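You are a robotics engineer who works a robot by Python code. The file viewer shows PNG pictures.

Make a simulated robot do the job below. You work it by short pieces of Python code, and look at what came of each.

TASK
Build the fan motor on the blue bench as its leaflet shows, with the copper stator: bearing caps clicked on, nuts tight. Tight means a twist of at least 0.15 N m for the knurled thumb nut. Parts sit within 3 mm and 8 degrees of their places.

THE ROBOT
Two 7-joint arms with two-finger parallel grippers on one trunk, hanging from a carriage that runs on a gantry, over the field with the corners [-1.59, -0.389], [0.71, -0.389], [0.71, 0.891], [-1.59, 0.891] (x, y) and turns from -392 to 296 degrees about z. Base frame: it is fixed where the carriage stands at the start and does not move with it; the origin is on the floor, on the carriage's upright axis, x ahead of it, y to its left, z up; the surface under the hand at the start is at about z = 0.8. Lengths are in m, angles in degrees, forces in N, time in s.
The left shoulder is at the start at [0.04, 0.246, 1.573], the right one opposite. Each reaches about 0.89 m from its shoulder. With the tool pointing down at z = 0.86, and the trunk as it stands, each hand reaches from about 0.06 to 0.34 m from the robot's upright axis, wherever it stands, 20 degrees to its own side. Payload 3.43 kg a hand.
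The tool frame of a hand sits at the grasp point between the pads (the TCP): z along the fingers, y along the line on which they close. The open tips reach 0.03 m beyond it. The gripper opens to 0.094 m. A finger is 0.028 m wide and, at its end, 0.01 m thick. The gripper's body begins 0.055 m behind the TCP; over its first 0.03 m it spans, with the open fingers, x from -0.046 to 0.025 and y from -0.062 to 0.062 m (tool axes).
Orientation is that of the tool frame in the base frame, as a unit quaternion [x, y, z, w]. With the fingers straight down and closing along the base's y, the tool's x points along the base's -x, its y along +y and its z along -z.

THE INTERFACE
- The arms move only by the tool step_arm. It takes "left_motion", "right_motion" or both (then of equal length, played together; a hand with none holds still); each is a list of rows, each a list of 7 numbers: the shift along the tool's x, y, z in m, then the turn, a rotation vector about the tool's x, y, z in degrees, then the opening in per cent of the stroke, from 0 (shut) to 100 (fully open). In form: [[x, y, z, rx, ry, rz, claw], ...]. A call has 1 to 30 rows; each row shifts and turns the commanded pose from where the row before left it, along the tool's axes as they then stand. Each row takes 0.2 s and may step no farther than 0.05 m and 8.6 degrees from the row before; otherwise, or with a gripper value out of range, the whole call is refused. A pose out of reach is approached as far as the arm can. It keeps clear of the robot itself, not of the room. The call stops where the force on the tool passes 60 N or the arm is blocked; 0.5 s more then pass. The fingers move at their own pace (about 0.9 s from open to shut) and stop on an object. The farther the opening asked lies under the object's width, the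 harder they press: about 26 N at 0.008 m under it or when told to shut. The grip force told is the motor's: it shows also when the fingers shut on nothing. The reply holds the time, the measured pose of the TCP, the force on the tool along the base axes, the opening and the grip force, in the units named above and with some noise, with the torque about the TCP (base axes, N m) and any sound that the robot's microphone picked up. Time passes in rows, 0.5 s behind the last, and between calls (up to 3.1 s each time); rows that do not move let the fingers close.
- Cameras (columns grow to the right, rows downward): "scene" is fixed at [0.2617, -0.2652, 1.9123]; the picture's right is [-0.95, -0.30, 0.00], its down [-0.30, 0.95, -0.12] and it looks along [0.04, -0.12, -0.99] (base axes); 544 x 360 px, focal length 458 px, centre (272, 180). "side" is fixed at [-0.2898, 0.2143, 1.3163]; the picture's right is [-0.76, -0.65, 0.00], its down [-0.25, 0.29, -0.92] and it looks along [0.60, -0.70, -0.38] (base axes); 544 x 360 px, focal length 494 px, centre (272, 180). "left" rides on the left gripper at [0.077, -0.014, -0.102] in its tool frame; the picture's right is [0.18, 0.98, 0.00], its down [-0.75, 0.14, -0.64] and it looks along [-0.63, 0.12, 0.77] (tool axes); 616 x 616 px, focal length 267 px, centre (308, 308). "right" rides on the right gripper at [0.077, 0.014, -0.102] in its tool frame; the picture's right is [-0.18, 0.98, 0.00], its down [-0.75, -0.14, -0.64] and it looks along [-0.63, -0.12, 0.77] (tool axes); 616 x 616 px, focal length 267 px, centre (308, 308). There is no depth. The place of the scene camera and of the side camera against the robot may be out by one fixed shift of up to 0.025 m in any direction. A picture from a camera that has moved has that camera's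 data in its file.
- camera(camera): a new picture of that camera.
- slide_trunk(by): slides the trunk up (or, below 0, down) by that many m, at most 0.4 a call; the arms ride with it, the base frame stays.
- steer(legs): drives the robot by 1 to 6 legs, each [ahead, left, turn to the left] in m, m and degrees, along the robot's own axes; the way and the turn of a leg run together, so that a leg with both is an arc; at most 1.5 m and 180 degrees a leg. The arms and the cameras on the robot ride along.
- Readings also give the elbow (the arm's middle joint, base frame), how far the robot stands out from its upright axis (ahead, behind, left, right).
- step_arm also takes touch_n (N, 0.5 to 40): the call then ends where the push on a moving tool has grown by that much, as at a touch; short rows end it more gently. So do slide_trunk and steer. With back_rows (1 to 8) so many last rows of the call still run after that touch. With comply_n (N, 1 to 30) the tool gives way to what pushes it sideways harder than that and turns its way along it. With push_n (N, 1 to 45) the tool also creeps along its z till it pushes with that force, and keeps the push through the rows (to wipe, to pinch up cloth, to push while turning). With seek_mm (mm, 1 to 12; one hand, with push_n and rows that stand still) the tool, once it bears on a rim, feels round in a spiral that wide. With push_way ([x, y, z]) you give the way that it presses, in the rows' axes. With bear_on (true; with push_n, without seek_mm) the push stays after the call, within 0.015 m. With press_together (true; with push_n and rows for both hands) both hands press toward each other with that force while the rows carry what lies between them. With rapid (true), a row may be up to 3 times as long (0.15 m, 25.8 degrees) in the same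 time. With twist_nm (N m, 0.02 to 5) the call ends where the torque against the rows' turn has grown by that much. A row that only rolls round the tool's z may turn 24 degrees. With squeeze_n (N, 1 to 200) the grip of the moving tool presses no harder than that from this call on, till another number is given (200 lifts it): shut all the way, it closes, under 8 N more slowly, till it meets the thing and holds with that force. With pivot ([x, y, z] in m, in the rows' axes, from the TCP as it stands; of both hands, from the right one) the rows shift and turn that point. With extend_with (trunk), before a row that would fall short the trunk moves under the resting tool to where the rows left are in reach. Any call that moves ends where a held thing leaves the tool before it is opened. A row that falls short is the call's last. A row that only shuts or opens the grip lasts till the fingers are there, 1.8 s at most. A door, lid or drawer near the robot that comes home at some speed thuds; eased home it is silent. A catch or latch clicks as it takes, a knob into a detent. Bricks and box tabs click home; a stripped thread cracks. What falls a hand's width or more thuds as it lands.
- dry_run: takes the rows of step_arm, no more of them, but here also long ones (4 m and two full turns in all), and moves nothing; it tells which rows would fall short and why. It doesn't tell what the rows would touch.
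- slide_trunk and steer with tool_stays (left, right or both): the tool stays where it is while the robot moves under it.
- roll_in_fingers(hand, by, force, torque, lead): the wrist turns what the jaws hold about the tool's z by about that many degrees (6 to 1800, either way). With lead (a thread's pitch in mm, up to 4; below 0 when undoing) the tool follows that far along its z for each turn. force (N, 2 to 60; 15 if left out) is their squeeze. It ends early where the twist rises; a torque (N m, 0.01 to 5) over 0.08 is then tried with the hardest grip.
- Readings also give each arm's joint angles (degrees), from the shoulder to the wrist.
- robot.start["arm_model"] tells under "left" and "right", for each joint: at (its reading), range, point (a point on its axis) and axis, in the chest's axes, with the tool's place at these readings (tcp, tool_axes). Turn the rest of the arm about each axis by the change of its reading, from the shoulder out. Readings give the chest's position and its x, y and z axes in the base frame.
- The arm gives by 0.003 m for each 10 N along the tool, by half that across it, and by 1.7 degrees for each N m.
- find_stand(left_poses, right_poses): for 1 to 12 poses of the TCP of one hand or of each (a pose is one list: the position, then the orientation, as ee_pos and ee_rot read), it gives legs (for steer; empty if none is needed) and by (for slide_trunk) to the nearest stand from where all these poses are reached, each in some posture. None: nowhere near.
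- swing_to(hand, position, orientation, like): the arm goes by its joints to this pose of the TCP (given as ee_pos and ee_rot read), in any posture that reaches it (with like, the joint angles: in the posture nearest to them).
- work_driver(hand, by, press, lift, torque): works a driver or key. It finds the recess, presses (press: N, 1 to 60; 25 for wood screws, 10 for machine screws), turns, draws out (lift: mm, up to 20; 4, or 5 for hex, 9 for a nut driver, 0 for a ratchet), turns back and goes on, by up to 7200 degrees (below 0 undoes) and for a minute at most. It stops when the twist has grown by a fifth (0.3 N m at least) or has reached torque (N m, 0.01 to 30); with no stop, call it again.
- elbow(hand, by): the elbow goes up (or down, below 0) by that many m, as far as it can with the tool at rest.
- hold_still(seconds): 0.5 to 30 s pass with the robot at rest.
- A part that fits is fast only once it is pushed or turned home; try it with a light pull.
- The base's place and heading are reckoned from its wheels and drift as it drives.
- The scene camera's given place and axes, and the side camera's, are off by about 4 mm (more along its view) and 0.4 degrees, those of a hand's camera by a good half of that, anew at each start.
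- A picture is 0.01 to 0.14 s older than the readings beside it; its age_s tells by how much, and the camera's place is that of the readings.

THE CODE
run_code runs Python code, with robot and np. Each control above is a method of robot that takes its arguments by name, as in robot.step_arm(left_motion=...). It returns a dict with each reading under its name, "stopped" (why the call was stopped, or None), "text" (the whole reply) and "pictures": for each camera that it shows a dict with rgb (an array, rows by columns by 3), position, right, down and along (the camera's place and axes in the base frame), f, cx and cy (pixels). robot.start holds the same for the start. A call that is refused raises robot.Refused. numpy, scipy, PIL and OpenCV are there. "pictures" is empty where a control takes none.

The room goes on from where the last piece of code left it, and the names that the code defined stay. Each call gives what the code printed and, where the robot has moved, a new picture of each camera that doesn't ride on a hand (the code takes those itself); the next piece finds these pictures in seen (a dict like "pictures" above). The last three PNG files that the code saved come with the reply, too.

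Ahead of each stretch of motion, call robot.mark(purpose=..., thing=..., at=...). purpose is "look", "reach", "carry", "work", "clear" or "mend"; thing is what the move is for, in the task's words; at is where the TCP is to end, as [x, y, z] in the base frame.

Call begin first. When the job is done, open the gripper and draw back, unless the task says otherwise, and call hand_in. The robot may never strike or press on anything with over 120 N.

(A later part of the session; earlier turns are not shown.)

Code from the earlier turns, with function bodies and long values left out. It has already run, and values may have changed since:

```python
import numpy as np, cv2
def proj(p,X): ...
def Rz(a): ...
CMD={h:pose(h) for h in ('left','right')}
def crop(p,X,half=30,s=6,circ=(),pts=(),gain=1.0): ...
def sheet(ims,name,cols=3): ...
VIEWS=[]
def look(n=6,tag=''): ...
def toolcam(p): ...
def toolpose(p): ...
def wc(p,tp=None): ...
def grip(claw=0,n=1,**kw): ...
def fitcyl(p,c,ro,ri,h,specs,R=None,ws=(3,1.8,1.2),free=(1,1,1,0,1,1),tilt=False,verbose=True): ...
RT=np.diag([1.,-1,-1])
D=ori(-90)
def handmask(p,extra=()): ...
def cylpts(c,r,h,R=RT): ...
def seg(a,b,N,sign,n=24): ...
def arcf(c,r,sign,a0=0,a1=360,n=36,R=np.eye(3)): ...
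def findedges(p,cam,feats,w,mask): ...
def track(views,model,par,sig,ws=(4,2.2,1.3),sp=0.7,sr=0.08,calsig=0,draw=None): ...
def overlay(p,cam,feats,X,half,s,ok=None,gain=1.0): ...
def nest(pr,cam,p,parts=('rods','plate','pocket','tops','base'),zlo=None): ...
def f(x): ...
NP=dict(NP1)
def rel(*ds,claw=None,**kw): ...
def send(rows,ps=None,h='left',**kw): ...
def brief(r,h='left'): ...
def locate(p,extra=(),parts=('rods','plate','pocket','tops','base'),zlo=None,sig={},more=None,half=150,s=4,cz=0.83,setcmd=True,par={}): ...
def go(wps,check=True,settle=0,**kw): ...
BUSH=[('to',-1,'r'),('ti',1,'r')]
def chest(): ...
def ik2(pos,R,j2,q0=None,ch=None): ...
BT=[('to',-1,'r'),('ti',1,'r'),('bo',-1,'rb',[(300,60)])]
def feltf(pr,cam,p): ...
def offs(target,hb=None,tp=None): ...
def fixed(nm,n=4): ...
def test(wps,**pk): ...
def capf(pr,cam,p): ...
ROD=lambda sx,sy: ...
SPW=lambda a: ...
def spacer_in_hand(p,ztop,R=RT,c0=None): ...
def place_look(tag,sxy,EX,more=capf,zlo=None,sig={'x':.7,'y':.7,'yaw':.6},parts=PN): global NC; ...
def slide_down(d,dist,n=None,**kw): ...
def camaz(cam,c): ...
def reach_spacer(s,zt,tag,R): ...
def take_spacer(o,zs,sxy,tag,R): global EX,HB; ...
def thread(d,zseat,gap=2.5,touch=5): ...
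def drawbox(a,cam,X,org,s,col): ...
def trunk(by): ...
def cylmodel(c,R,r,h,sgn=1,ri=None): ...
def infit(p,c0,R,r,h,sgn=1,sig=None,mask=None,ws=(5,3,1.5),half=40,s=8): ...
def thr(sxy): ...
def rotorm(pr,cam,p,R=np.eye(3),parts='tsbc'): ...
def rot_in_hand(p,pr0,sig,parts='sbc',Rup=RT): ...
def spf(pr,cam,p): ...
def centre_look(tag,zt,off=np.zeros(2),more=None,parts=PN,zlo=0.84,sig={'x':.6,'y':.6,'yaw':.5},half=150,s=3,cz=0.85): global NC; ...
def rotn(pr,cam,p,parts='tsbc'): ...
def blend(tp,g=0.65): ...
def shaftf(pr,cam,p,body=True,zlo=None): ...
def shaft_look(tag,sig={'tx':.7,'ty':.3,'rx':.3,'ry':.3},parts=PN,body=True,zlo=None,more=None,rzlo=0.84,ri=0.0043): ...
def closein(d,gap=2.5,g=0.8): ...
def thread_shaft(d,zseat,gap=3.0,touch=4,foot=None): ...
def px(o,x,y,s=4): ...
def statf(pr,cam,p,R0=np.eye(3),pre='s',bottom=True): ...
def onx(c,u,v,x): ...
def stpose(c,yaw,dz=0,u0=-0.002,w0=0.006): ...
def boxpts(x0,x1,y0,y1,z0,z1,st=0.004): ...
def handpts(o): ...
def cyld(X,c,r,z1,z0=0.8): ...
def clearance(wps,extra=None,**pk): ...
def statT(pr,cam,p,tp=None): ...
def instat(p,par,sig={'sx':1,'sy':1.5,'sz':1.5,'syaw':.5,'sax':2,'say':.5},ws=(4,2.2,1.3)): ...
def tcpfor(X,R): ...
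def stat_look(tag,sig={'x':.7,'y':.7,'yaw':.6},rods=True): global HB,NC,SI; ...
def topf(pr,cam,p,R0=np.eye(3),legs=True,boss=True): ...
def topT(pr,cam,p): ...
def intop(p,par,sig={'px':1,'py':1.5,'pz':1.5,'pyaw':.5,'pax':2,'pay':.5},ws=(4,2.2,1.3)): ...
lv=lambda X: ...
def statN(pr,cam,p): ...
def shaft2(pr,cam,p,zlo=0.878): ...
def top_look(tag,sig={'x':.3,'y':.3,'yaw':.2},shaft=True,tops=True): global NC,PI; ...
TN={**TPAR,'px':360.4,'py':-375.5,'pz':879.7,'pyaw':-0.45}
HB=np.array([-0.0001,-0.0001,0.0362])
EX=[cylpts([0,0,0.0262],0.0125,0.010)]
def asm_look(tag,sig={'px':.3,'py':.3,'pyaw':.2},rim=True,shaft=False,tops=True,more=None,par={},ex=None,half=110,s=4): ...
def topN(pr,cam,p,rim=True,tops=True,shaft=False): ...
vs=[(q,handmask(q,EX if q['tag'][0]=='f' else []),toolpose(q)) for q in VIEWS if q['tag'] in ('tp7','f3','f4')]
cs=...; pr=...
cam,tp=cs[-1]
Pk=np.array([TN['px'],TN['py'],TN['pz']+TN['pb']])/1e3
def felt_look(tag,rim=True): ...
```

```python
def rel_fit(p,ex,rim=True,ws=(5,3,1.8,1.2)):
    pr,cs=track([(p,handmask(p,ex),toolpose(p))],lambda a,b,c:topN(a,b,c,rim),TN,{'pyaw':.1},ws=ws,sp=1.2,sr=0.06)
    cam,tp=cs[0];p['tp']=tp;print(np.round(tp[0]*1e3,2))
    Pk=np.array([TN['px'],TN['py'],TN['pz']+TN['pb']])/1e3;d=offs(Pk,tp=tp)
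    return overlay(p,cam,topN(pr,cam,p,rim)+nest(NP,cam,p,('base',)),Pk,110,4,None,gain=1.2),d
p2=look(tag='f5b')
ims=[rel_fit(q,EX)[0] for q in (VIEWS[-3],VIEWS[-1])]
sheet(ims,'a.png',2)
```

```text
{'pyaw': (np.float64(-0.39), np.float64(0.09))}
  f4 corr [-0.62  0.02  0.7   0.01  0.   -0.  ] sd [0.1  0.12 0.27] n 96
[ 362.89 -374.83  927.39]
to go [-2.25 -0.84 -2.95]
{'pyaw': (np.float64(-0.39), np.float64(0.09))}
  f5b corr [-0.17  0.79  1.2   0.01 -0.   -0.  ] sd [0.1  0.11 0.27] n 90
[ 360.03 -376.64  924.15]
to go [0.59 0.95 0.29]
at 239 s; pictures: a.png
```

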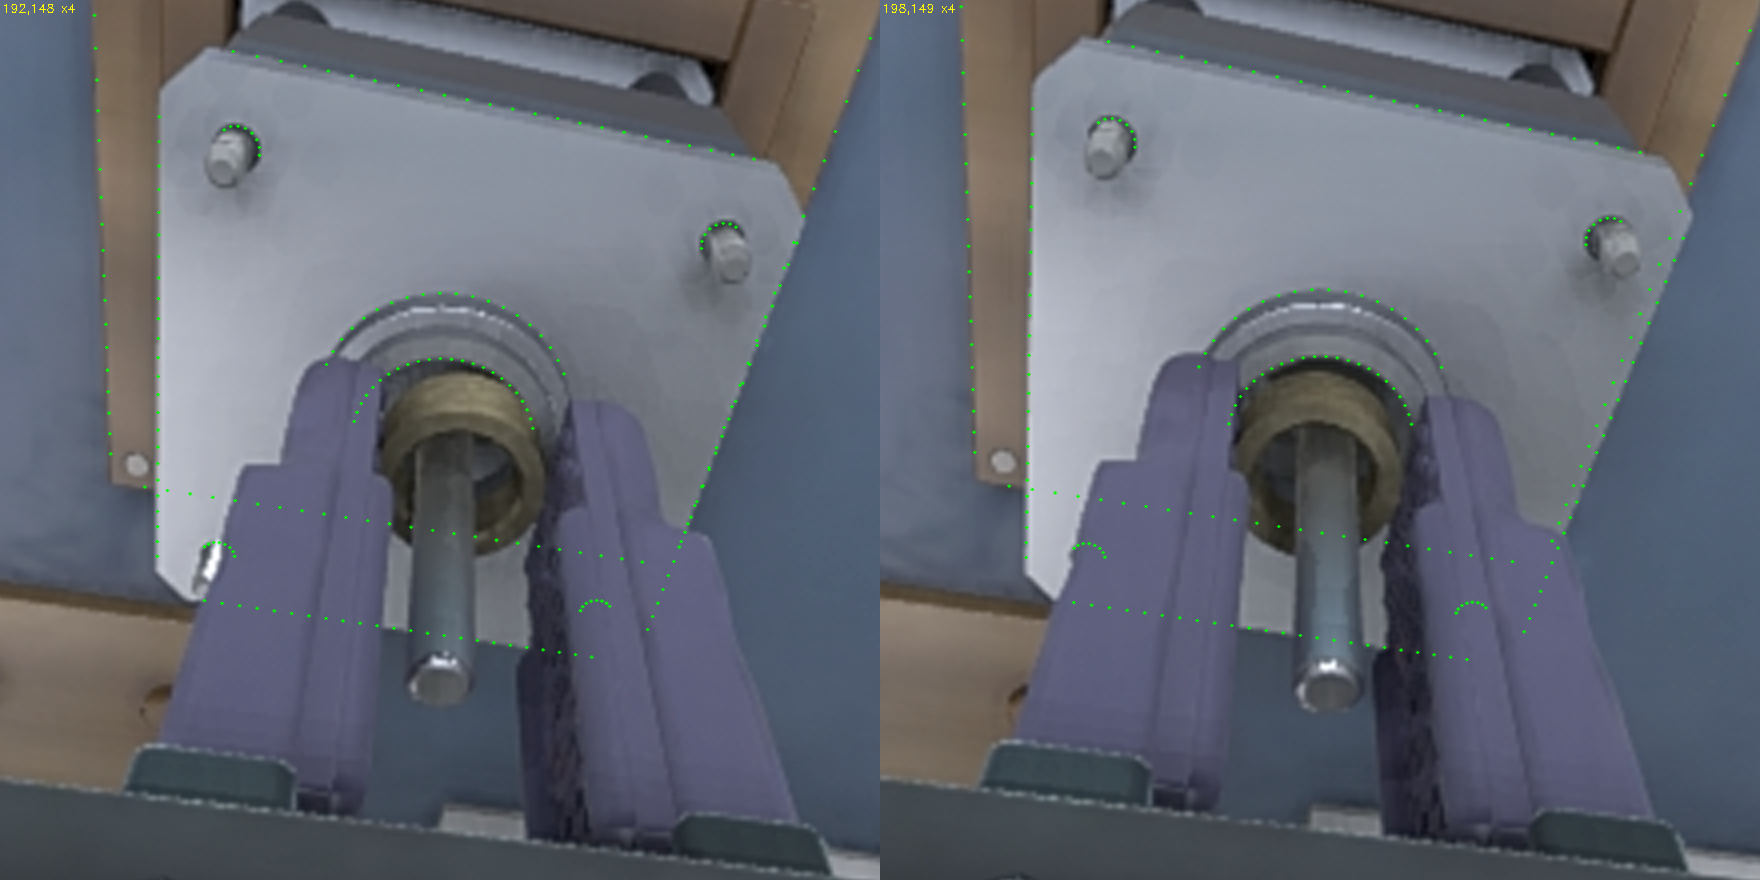

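```python
r=rel((0.7,0.8,0.5),(0,0,-0.8),(0,0,-1.2),(0,0,-1.5),(0,0,-1.5),(0,0,-1.0),touch_n=3.5)
d=felt_look('f6')
```

```text
t 240.8 pos [ 360.4 -375.5  922.4] err [0. 0. 0.] [-0.    0.16 -0.08] F [0.1, 0.8, -0.3] T [0.02, 0.01, 0.02] open 0.0235 grip 7.4 q [53.7, 74.3, -99.8, 98.7, -46.3, -15.2, 107.8] STOP
   > stopped in row 6 (left hand): the force on the tool changed by as much as was asked; the commanded pose now lies on the row's line, as far along as the tool got
{'px': (np.float64(360.45), np.float64(0.09)), 'py': (np.float64(-375.73), np.float64(0.09)), 'pyaw': (np.float64(-0.39), np.float64(0.09))}
  f6 corr [ 0.37  0.99  0.65 -0.   -0.01 -0.02] sd [0.13 0.13 0.23] n 138
TCP [ 360.97 -375.55  923.5 ] vs cmd [ 0.57 -0.05  1.1 ] [ 0.03  0.13 -0.09]
to go [-0.34 -0.09  0.95]
at 241 s; pictures: scene, side, a.png
```

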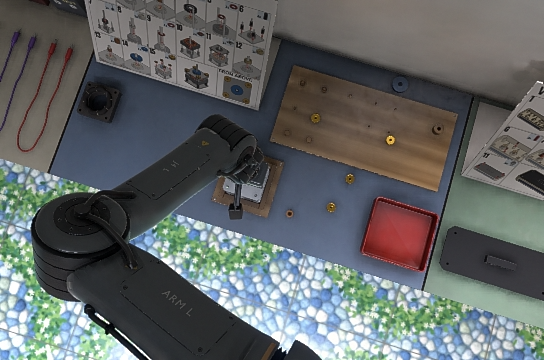

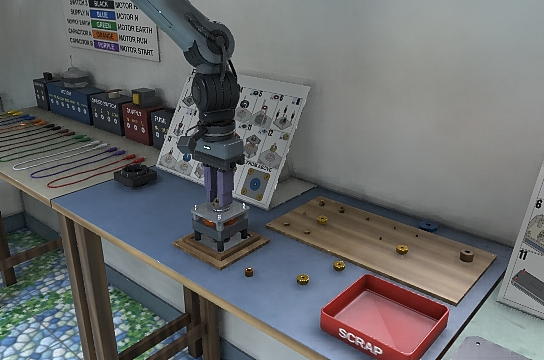

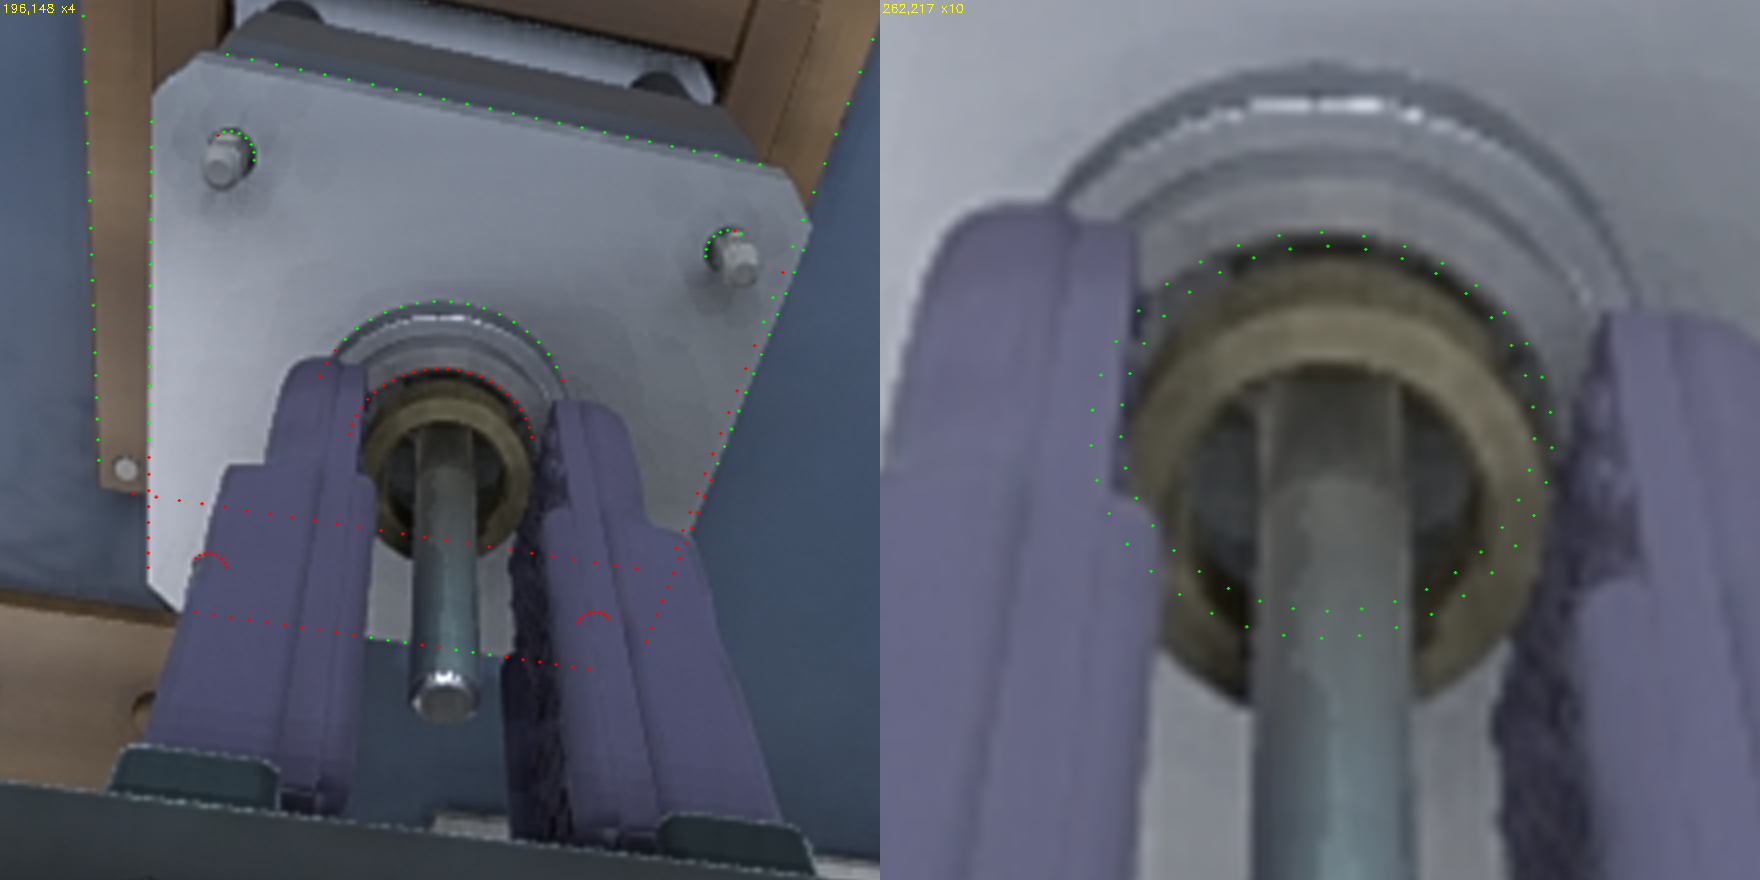

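```python
ims=[]
for q in VIEWS[-5:]:
    if q['tag']=='f5': continue
    tc_=toolcam(q)
    o=fitcyl(tc_,[0.0005,0,0.026],0.012,0.0083,0.010,[('to',-1,'r',[(300,60),(120,150),(215,240)]),('ti',1,'r',[(30,150),(210,330)]),('ti',1,'r',[(330,30)]),('bo',-1,'rb',[(300,60)])],R=RT,free=(1,0,1,0,0,0),tilt=True)
    ims.append(crop(tc_,[0,0,0.028],30,12,[(g[0],g[1],g[2]) for g in o[4]],gain=1.5))
sheet(ims,'a.png',2)
```

```text
cyl c [-0.33  0.   27.78] OD 24.0 ID 16.6 h 10.0 tilt [-0.5  4.3] res px 0.26 [30, 26, 11, 25]
cyl c [-0.08  0.   27.25] OD 24.0 ID 16.6 h 10.0 tilt [-0.4  3.4] res px 0.18 [26, 42, 13, 25]
cyl c [ 0.32  0.   26.92] OD 24.0 ID 16.6 h 10.0 tilt [-0.8  9.4] res px 0.24 [24, 36, 13, 25]
cyl c [ 0.71  0.   26.72] OD 24.0 ID 16.6 h 10.0 tilt [-1.4 17.1] res px 0.33 [24, 41, 13, 25]
at 241 s; pictures: a.png
```

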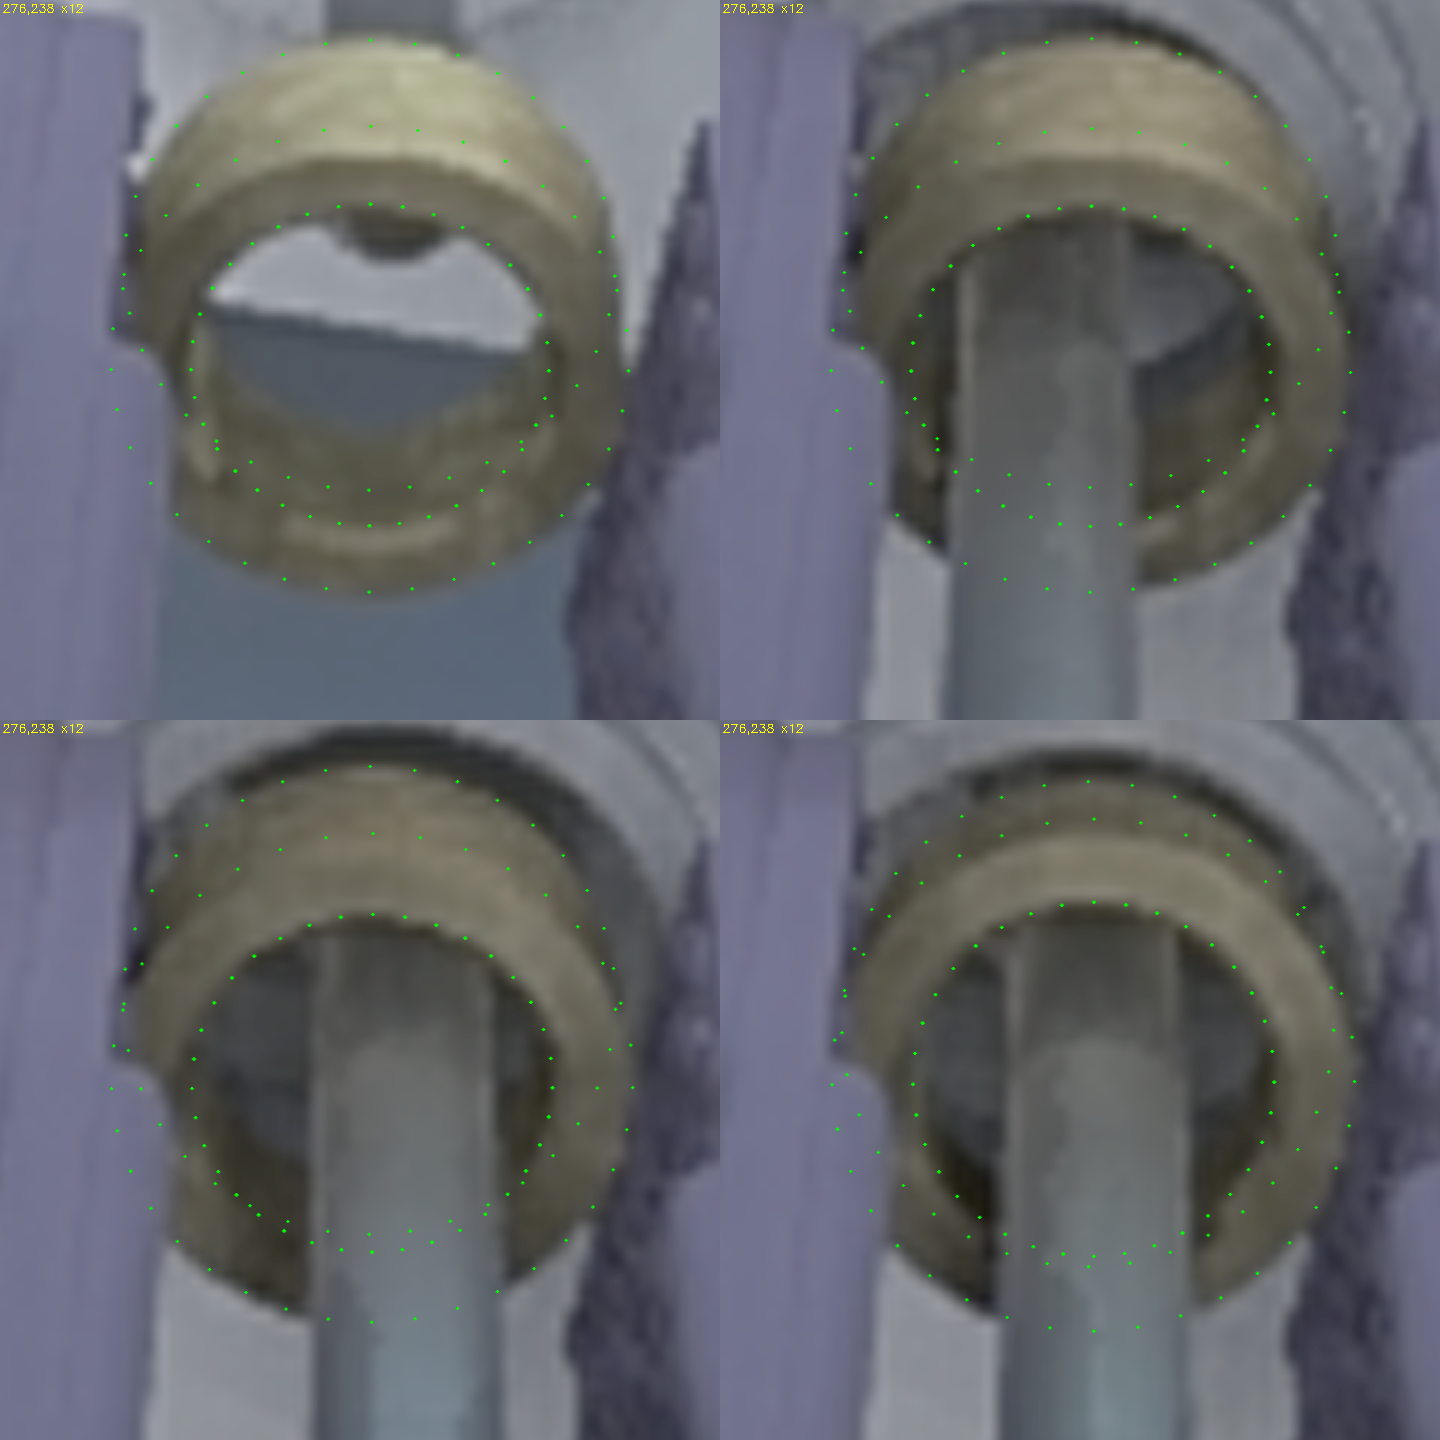

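```python
robot.mark(purpose='mend',thing='felt ring',at=[0.3604,-0.3744,0.9195])
r=rel((-0.25,1.35,0.2),(0,0,-0.8),(0,0,-1.0),(0,-0.1,-1.2),(0,-0.1,-1.2),touch_n=3.5)
d=felt_look('f7')
tc_=toolcam(VIEWS[-1])
o=fitcyl(tc_,[0.0005,0,0.026],0.012,0.0083,0.010,[('to',-1,'r',[(300,60),(120,150),(215,240)]),('ti',1,'r',[(30,150),(210,330)]),('ti',1,'r',[(330,30)])],R=RT,free=(1,0,1,0,0,0),tilt=True)
```

```text
t 242.1 pos [ 362.  -374.9  918.3] err [ 1.3 -0.5 -1.2] [-0.    0.16 -0.08] F [0.3, -0.3, 1.0] T [0.0, -0.01, -0.01] open 0.0235 grip 7.5 q [53.2, 74.1, -99.9, 98.3, -45.6, -15.3, 107.6] 
{'px': (np.float64(360.51), np.float64(0.09)), 'py': (np.float64(-375.77), np.float64(0.09)), 'pyaw': (np.float64(-0.39), np.float64(0.09))}
  f7 corr [-0.91  1.05  0.82 -0.   -0.02 -0.01] sd [0.13 0.13 0.23] n 142
TCP [ 360.93 -374.25  919.67] vs cmd [0.21 0.15 0.17] [ 0.03  0.11 -0.1 ]
to go [-0.25 -1.43  4.78]
cyl c [ 2.18  0.   25.73] OD 24.0 ID 16.6 h 10.0 tilt [-6.2 57.4] res px 0.26 [26, 36, 13]
at 242 s; pictures: scene, side, a.png
```

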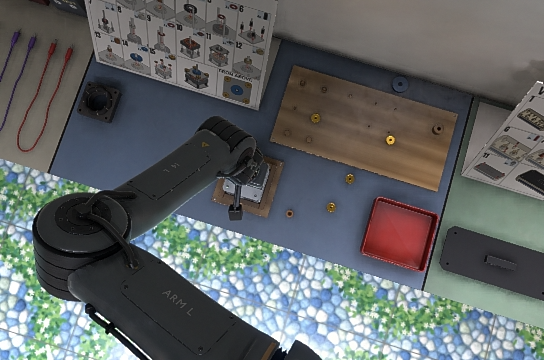

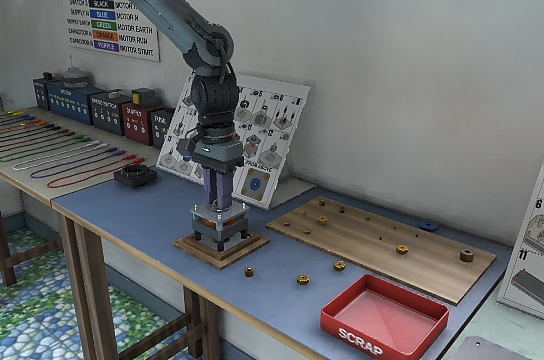

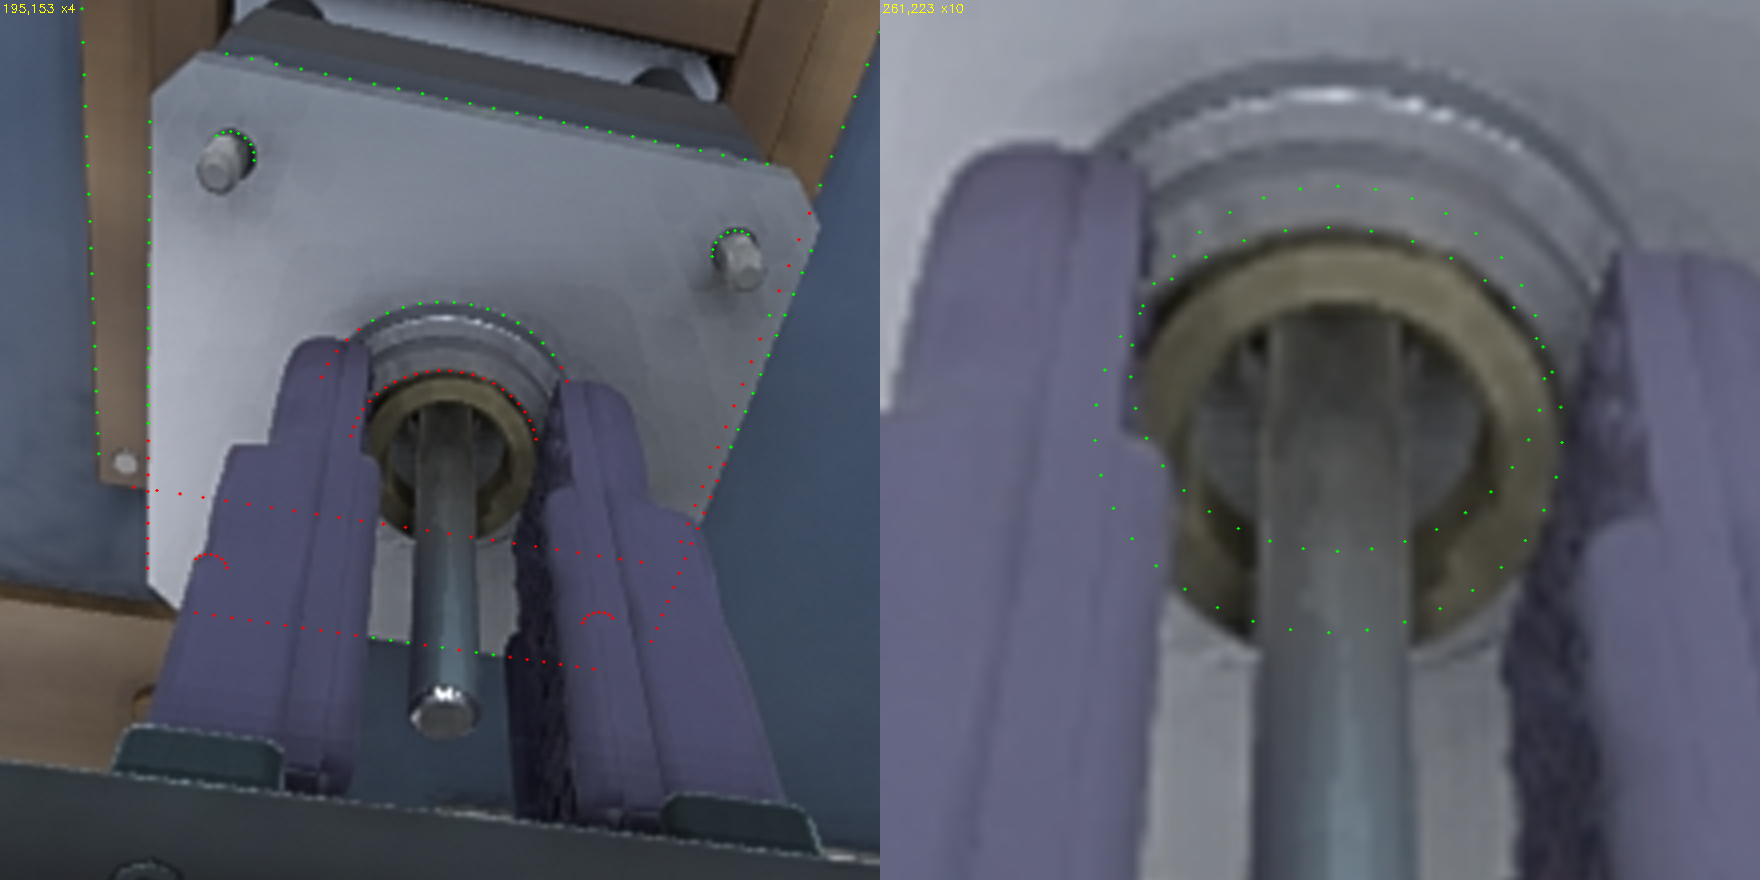

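```python
robot.mark(purpose='clear',thing='felt ring',at=[0.3604,-0.3744,0.99])
r=grip(38)
cam,tp=asm_look('f8',sig={'px':.1,'py':.1,'pyaw':.1},rim=True)
Pk=np.array([TN['px'],TN['py'],TN['pz']+TN['pb']])/1e3
o=fitcyl(cam,Pk+[0,0,0.002],0.012,0.0083,0.010,[('to',-1,'r',[(20,160),(200,240),(300,340)]),('ti',1,'r',[(0,70),(110,240),(300,360)])],free=(1,1,1,0,0,0),tilt=True)
sheet([crop(cam,Pk,36,12,gain=1.4),crop(cam,Pk,36,12,[(Pk+[0,0,0.002],0.0115),(Pk+[0,0,0.002],0.0088)],gain=1.4)],'a.png',2)
```

```text
t 242.9 pos [ 362.  -374.8  918.2] err [ 1.1 -0.5 -1.5] [-0.    0.16 -0.08] F [1.4, -0.4, 1.3] T [0.01, 0.01, -0.03] open 0.0351 grip 0.1 q [53.2, 74.1, -99.9, 98.3, -45.6, -15.3, 107.6] 
{'px': (np.float64(360.56), np.float64(0.09)), 'py': (np.float64(-375.81), np.float64(0.09)), 'pyaw': (np.float64(-0.39), np.float64(0.09))}
  f8 corr [-0.83  0.96  0.68 -0.   -0.02 -0.01] sd [0.13 0.13 0.22] n 147
TCP [ 361.01 -374.24  919.47] vs cmd [ 0.08  0.01 -0.2 ] [ 0.03  0.12 -0.09]
cyl c [ 360.19 -373.98  893.36] OD 24.0 ID 16.6 h 10.0 tilt [ 6.6 -1.7] res px 0.3 [33, 50]
at 243 s; pictures: scene, side, a.png
```

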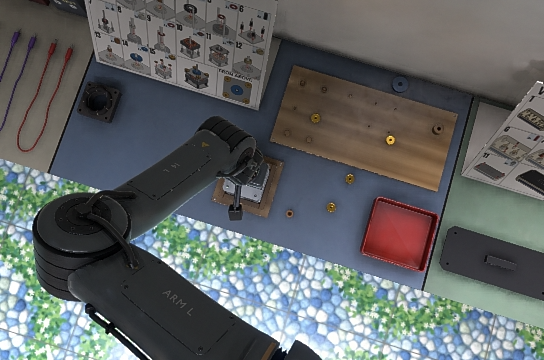

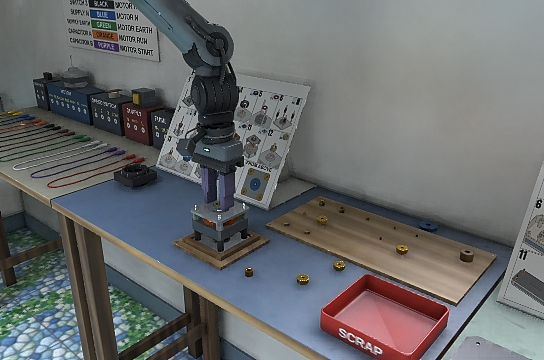

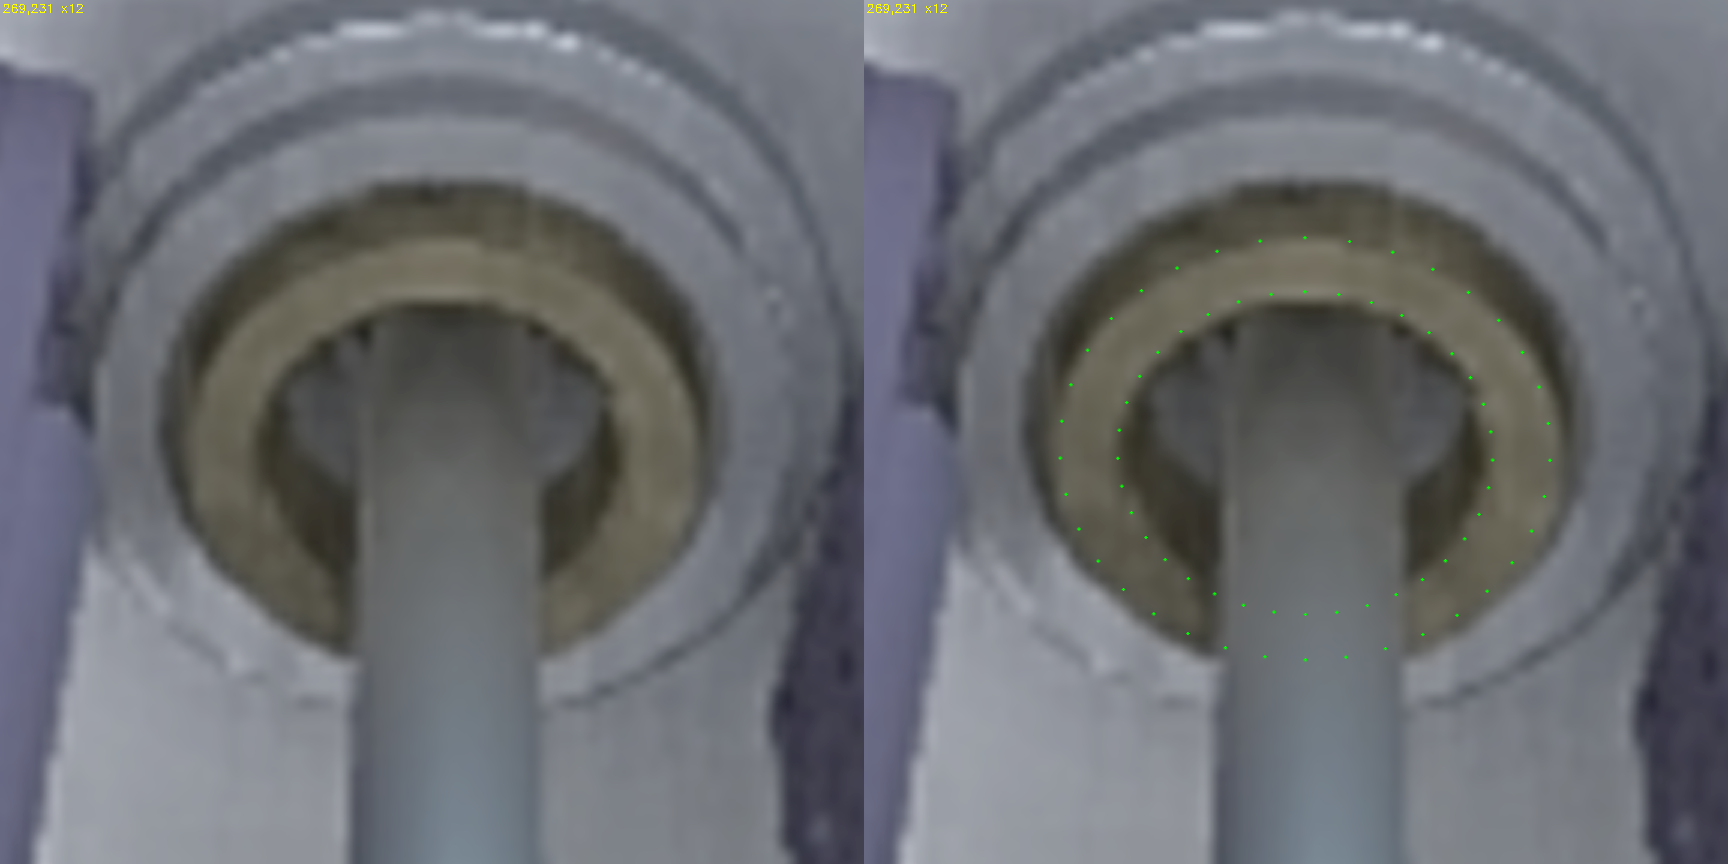

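```python
BB=np.array([0.242,-0.331,0.810]);ims=[]
for i,q in enumerate(VIEWS):
    c=wc(q,q.get('tp'));uv=proj(c,BB);dist=np.linalg.norm(BB-c['position'])
    if (c['along']@(BB-c['position']))>0 and 20<uv[0]<596 and 20<uv[1]<596 and handmask(q,[cylpts([0,0,0.05],0.022,0.04)])[int(uv[1]),int(uv[0])]==0 and dist<0.26 and 'tp' in q and i>60:
        print(i,q['tag'],end=' ');o=fitcyl(c,BB,0.0079,0.0053,0.010,BUSH,free=(1,1,0,0,0,0));ims.append(crop(c,BB,20,8,[(g[0],g[1]) for g in o[4]],gain=1.3))
sheet(ims[:15],'a.png',5)
Pb=BB+[0,0,0.025];pc=CMD['left'][0]
wG=[(np.r_[pc[:2],0.992],D,36),(np.array([0.262,-0.338,0.975]),D,32),(Pb+[0,0,0.05],D,32),(Pb+[0,0,0.018],D,32)]
clearance(wG,rad=0.018);test(wG,rad=0.018)
```

```text
73 r6 cyl c [ 242.04 -331.2   810.  ] OD 15.8 ID 10.6 h 10.0 tilt [0. 0.] res px 0.09 [72, 53]
74 r7 cyl c [ 241.99 -331.41  810.  ] OD 15.8 ID 10.6 h 10.0 tilt [0. 0.] res px 0.12 [72, 58]
75 r8 cyl c [ 241.93 -331.56  810.  ] OD 15.8 ID 10.6 h 10.0 tilt [0. 0.] res px 0.07 [72, 51]
82 v6 cyl c [ 241.93 -331.49  810.  ] OD 15.8 ID 10.6 h 10.0 tilt [0. 0.] res px 0.07 [72, 54]
89 washB down cyl c [ 242.1  -331.51  810.  ] OD 15.8 ID 10.6 h 10.0 tilt [0. 0.] res px 0.08 [72, 50]
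90 washB released cyl c [ 242.   -331.58  810.  ] OD 15.8 ID 10.6 h 10.0 tilt [0. 0.] res px 0.08 [72, 57]
96 st6 cyl c [ 241.53 -331.54  810.  ] OD 15.8 ID 10.6 h 10.0 tilt [0. 0.] res px 0.08 [56, 59]
97 st7 cyl c [ 241.67 -331.36  810.  ] OD 15.8 ID 10.6 h 10.0 tilt [0. 0.] res px 0.12 [63, 48]
98 st8 cyl c [ 241.68 -331.34  810.  ] OD 15.8 ID 10.6 h 10.0 tilt [0. 0.] res px 0.12 [67, 45]
104 tp6 cyl c [ 241.63 -331.35  810.  ] OD 15.8 ID 10.6 h 10.0 tilt [0. 0.] res px 0.1 [65, 59]
105 tp7 cyl c [ 241.63 -331.34  810.  ] OD 15.8 ID 10.6 h 10.0 tilt [0. 0.] res px 0.1 [69, 58]
109 f4 cyl c [ 241.44 -331.48  810.  ] OD 15.8 ID 10.6 h 10.0 tilt [0. 0.] res px 0.08 [72, 58]
110 f5 cyl c [ 241.88 -331.01  810.  ] OD 15.8 ID 10.6 h 10.0 tilt [0. 0.] res px 0.07 [72, 61]
111 f5b cyl c [ 241.92 -330.96  810.  ] OD 15.8 ID 10.6 h 10.0 tilt [0. 0.] res px 0.07 [72, 61]
112 f6 cyl c [ 241.73 -330.79  810.  ] OD 15.8 ID 10.6 h 10.0 tilt [0. 0.] res px 0.08 [72, 59]
113 f7 cyl c [ 241.68 -331.11  810.  ] OD 15.8 ID 10.6 h 10.0 tilt [0. 0.] res px 0.08 [72, 58]
114 f8 cyl c [ 241.74 -331.21  810.  ] OD 15.8 ID 10.6 h 10.0 tilt [0. 0.] res px 0.09 [72, 52]
[[ 11  13  12  16  45  65  51  50  52]
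 [ 17  36  63  62  60  49  45  39  28]
 [ 96 122 152 151 142 107  68  37  23]]
9 every row is in reach
at 243 s; pictures: scene, side, a.png
```

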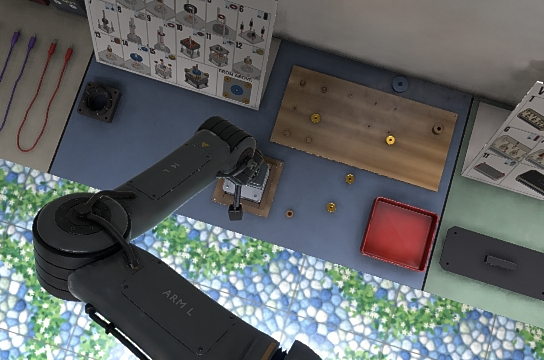

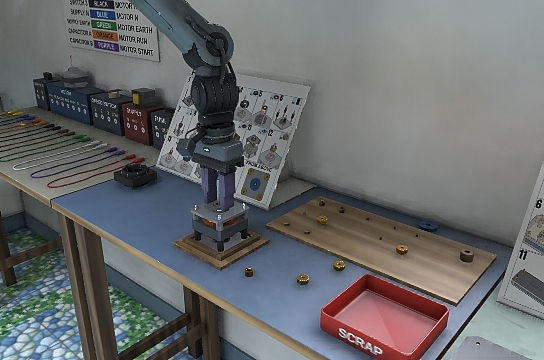

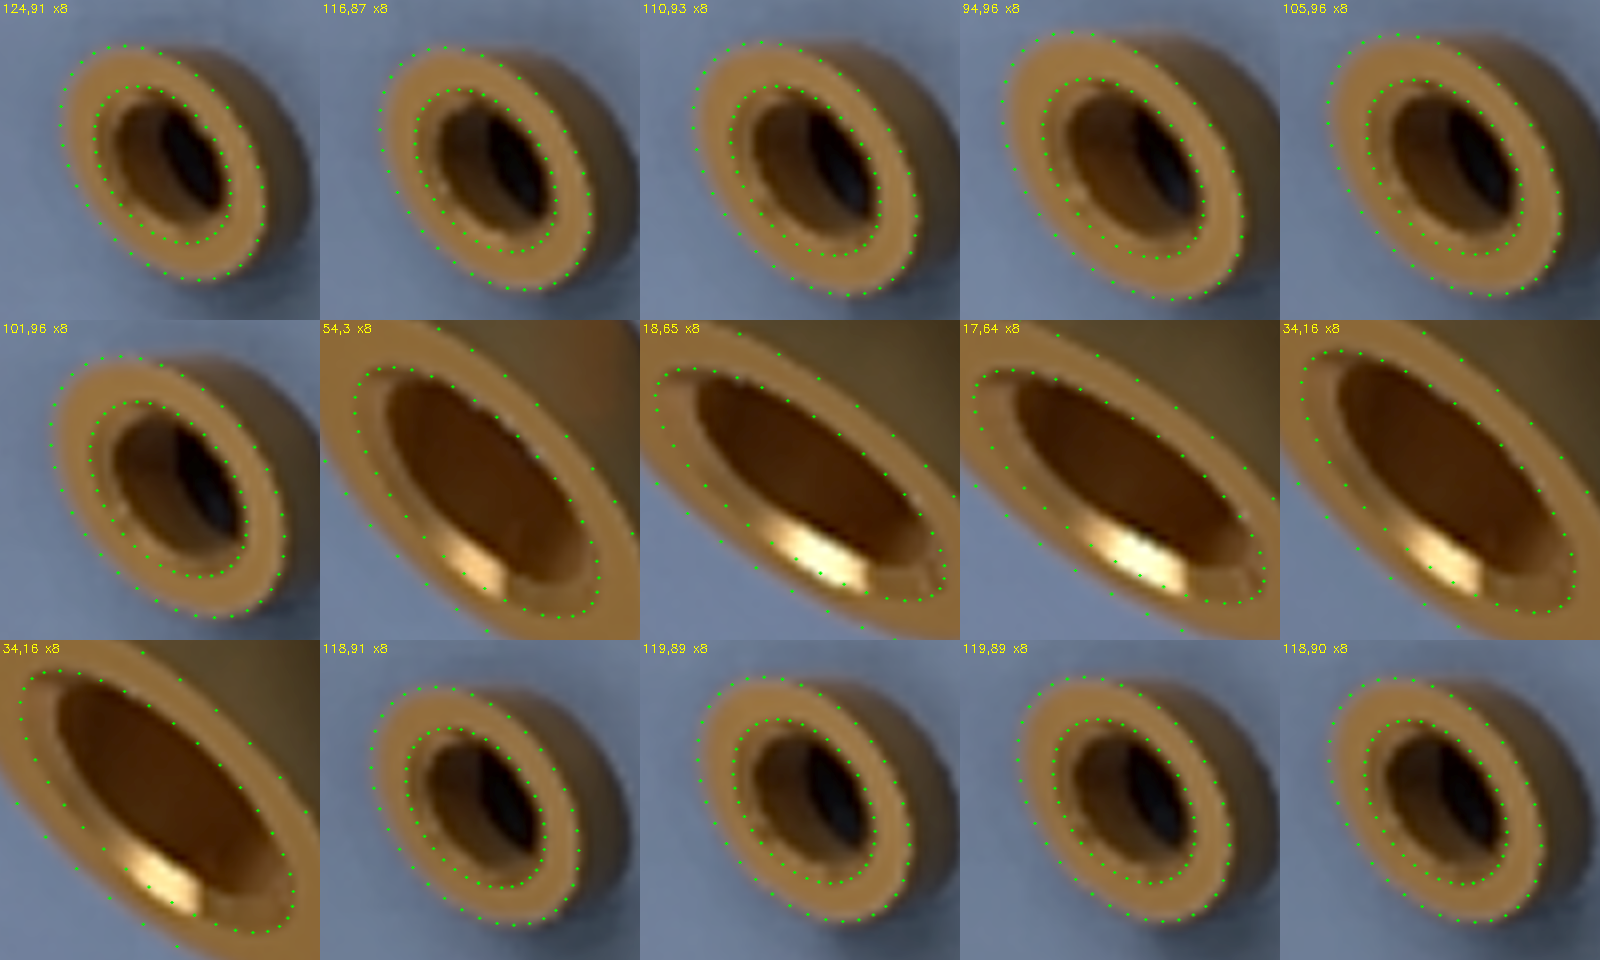

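```python
BB=np.array([0.2418,-0.3313,0.810]);Pb=BB+[0,0,0.0245]
wG=[(np.r_[pc[:2],0.996],D,38),(np.array([0.262,-0.338,0.978]),D,33),(Pb+[0,0,0.05],D,32),(Pb+[0,0,0.018],D,32)]
robot.mark(purpose='reach',thing='bronze bush',at=[float(x) for x in Pb])
r=go(wG,rad=0.018)
p=look(tag='bb1');cam=wc(p);o=fitcyl(cam,BB,0.0079,0.0053,0.010,BT,free=(1,1,0,0,0,0));tp=toolpose(p)
d=(o[0]+[0,0,0.0245]-tp[0])*1e3;print(d,(tp[0]-CMD['left'][0])*1e3)
sheet([p['rgb'],crop(cam,BB,50,6,[(g[0],g[1]) for g in o[4]],gain=1.3)],'a.png',2)
```

```text
t 245.3 pos [ 242.3 -330.6  848.3] err [ 0.5  0.7 -4.2] [-0.16 -0.16 -0.08] F [0.0, 0.1, -0.4] T [0.03, 0.02, 0.0] open 0.0321 grip 0.0 q [45.2, 60.3, -104.3, 100.4, -37.7, -29.0, 117.6] 
cyl c [ 243.45 -330.87  810.  ] OD 15.8 ID 10.6 h 10.0 tilt [0. 0.] res px 0.12 [72, 72, 17]
[  0.11666819   0.35131177 -13.67997787] [ 1.53182146  0.0787718  -4.32002213]
at 245 s; pictures: scene, side, a.png
```

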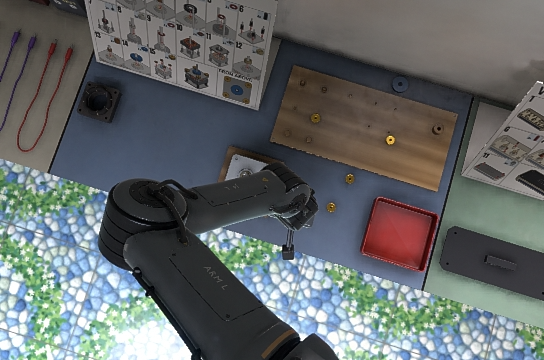

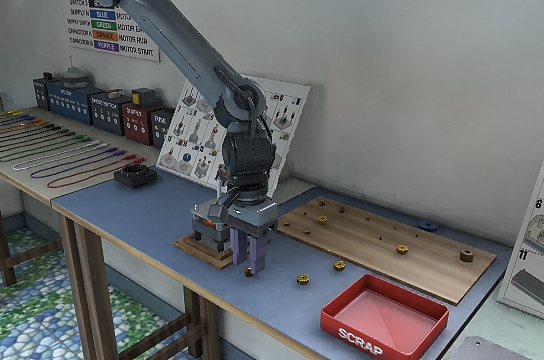

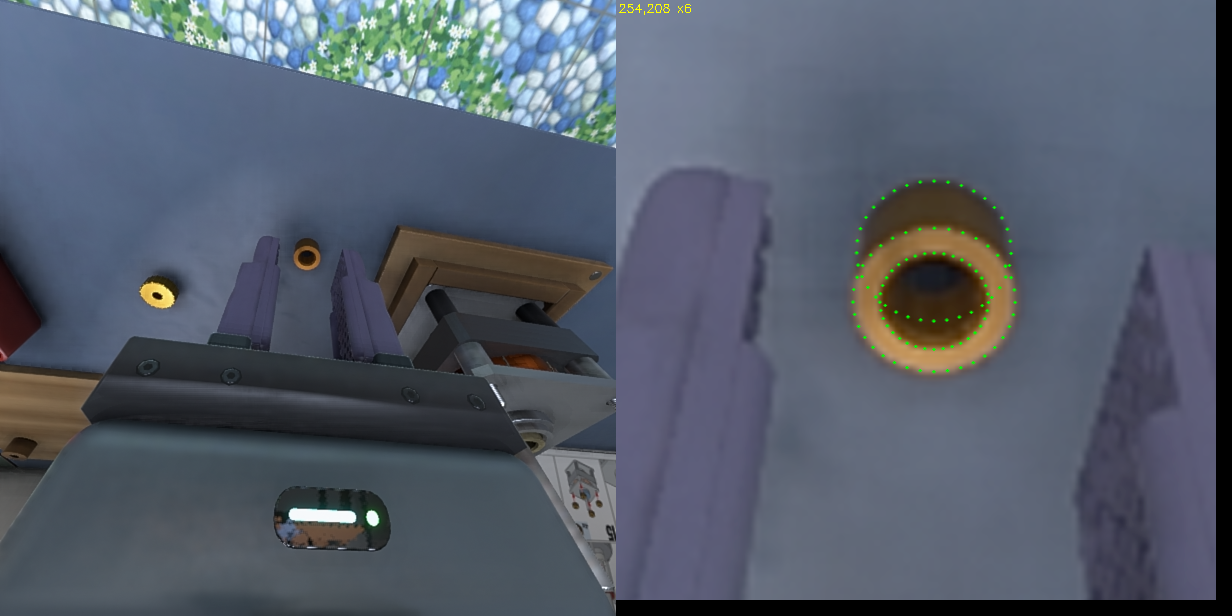

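```python
CMD['left']=(tp[0],CMD['left'][1])
r=rel((0.1,0.3,-6),(0,0,-5.5),(0,0,-3.0),claw=[32,30,28])
z=r['left_ee_pos'][2]
if z<0.8368:
    r=grip(0,squeeze_n=16)
p=look(tag='bb2');tc_=toolcam(p)
o=fitcyl(tc_,[0,0,z-0.810],0.0079,0.0053,0.010,[('to',-1,'r',[(300,60),(130,230)]),('ti',1,'r'),('bo',-1,'rb',[(300,60)])],R=RT,free=(1,1,1,0,0,0))
sheet([p['rgb'],crop(tc_,[0,0,0.028],40,8,[(g[0],g[1],g[2]) for g in o[4]],gain=1.3)],'a.png',2)
```

```text
t 246.2 pos [ 241.5 -330.9  836. ] err [-1.9  0.   2.3] [ 0.   -0.16 -0.16] F [0.8, 0.3, -0.2] T [0.0, -0.01, 0.01] open 0.0266 grip 0.1 q [44.1, 58.8, -104.4, 98.1, -36.3, -28.7, 116.8] 
t 247.2 pos [ 241.5 -330.9  836.1] err [-1.9  0.   2.4] [ 0.   -0.16 -0.16] F [0.3, -0.2, -1.0] T [0.01, -0.02, -0.01] open 0.0137 grip 15.2 q [44.1, 58.8, -104.4, 98.1, -36.3, -28.7, 116.8] 
cyl c [-0.43  0.07 26.89] OD 15.8 ID 10.6 h 10.0 tilt [0. 0.] res px 0.13 [37, 61, 25]
at 247 s; pictures: scene, side, a.png
```

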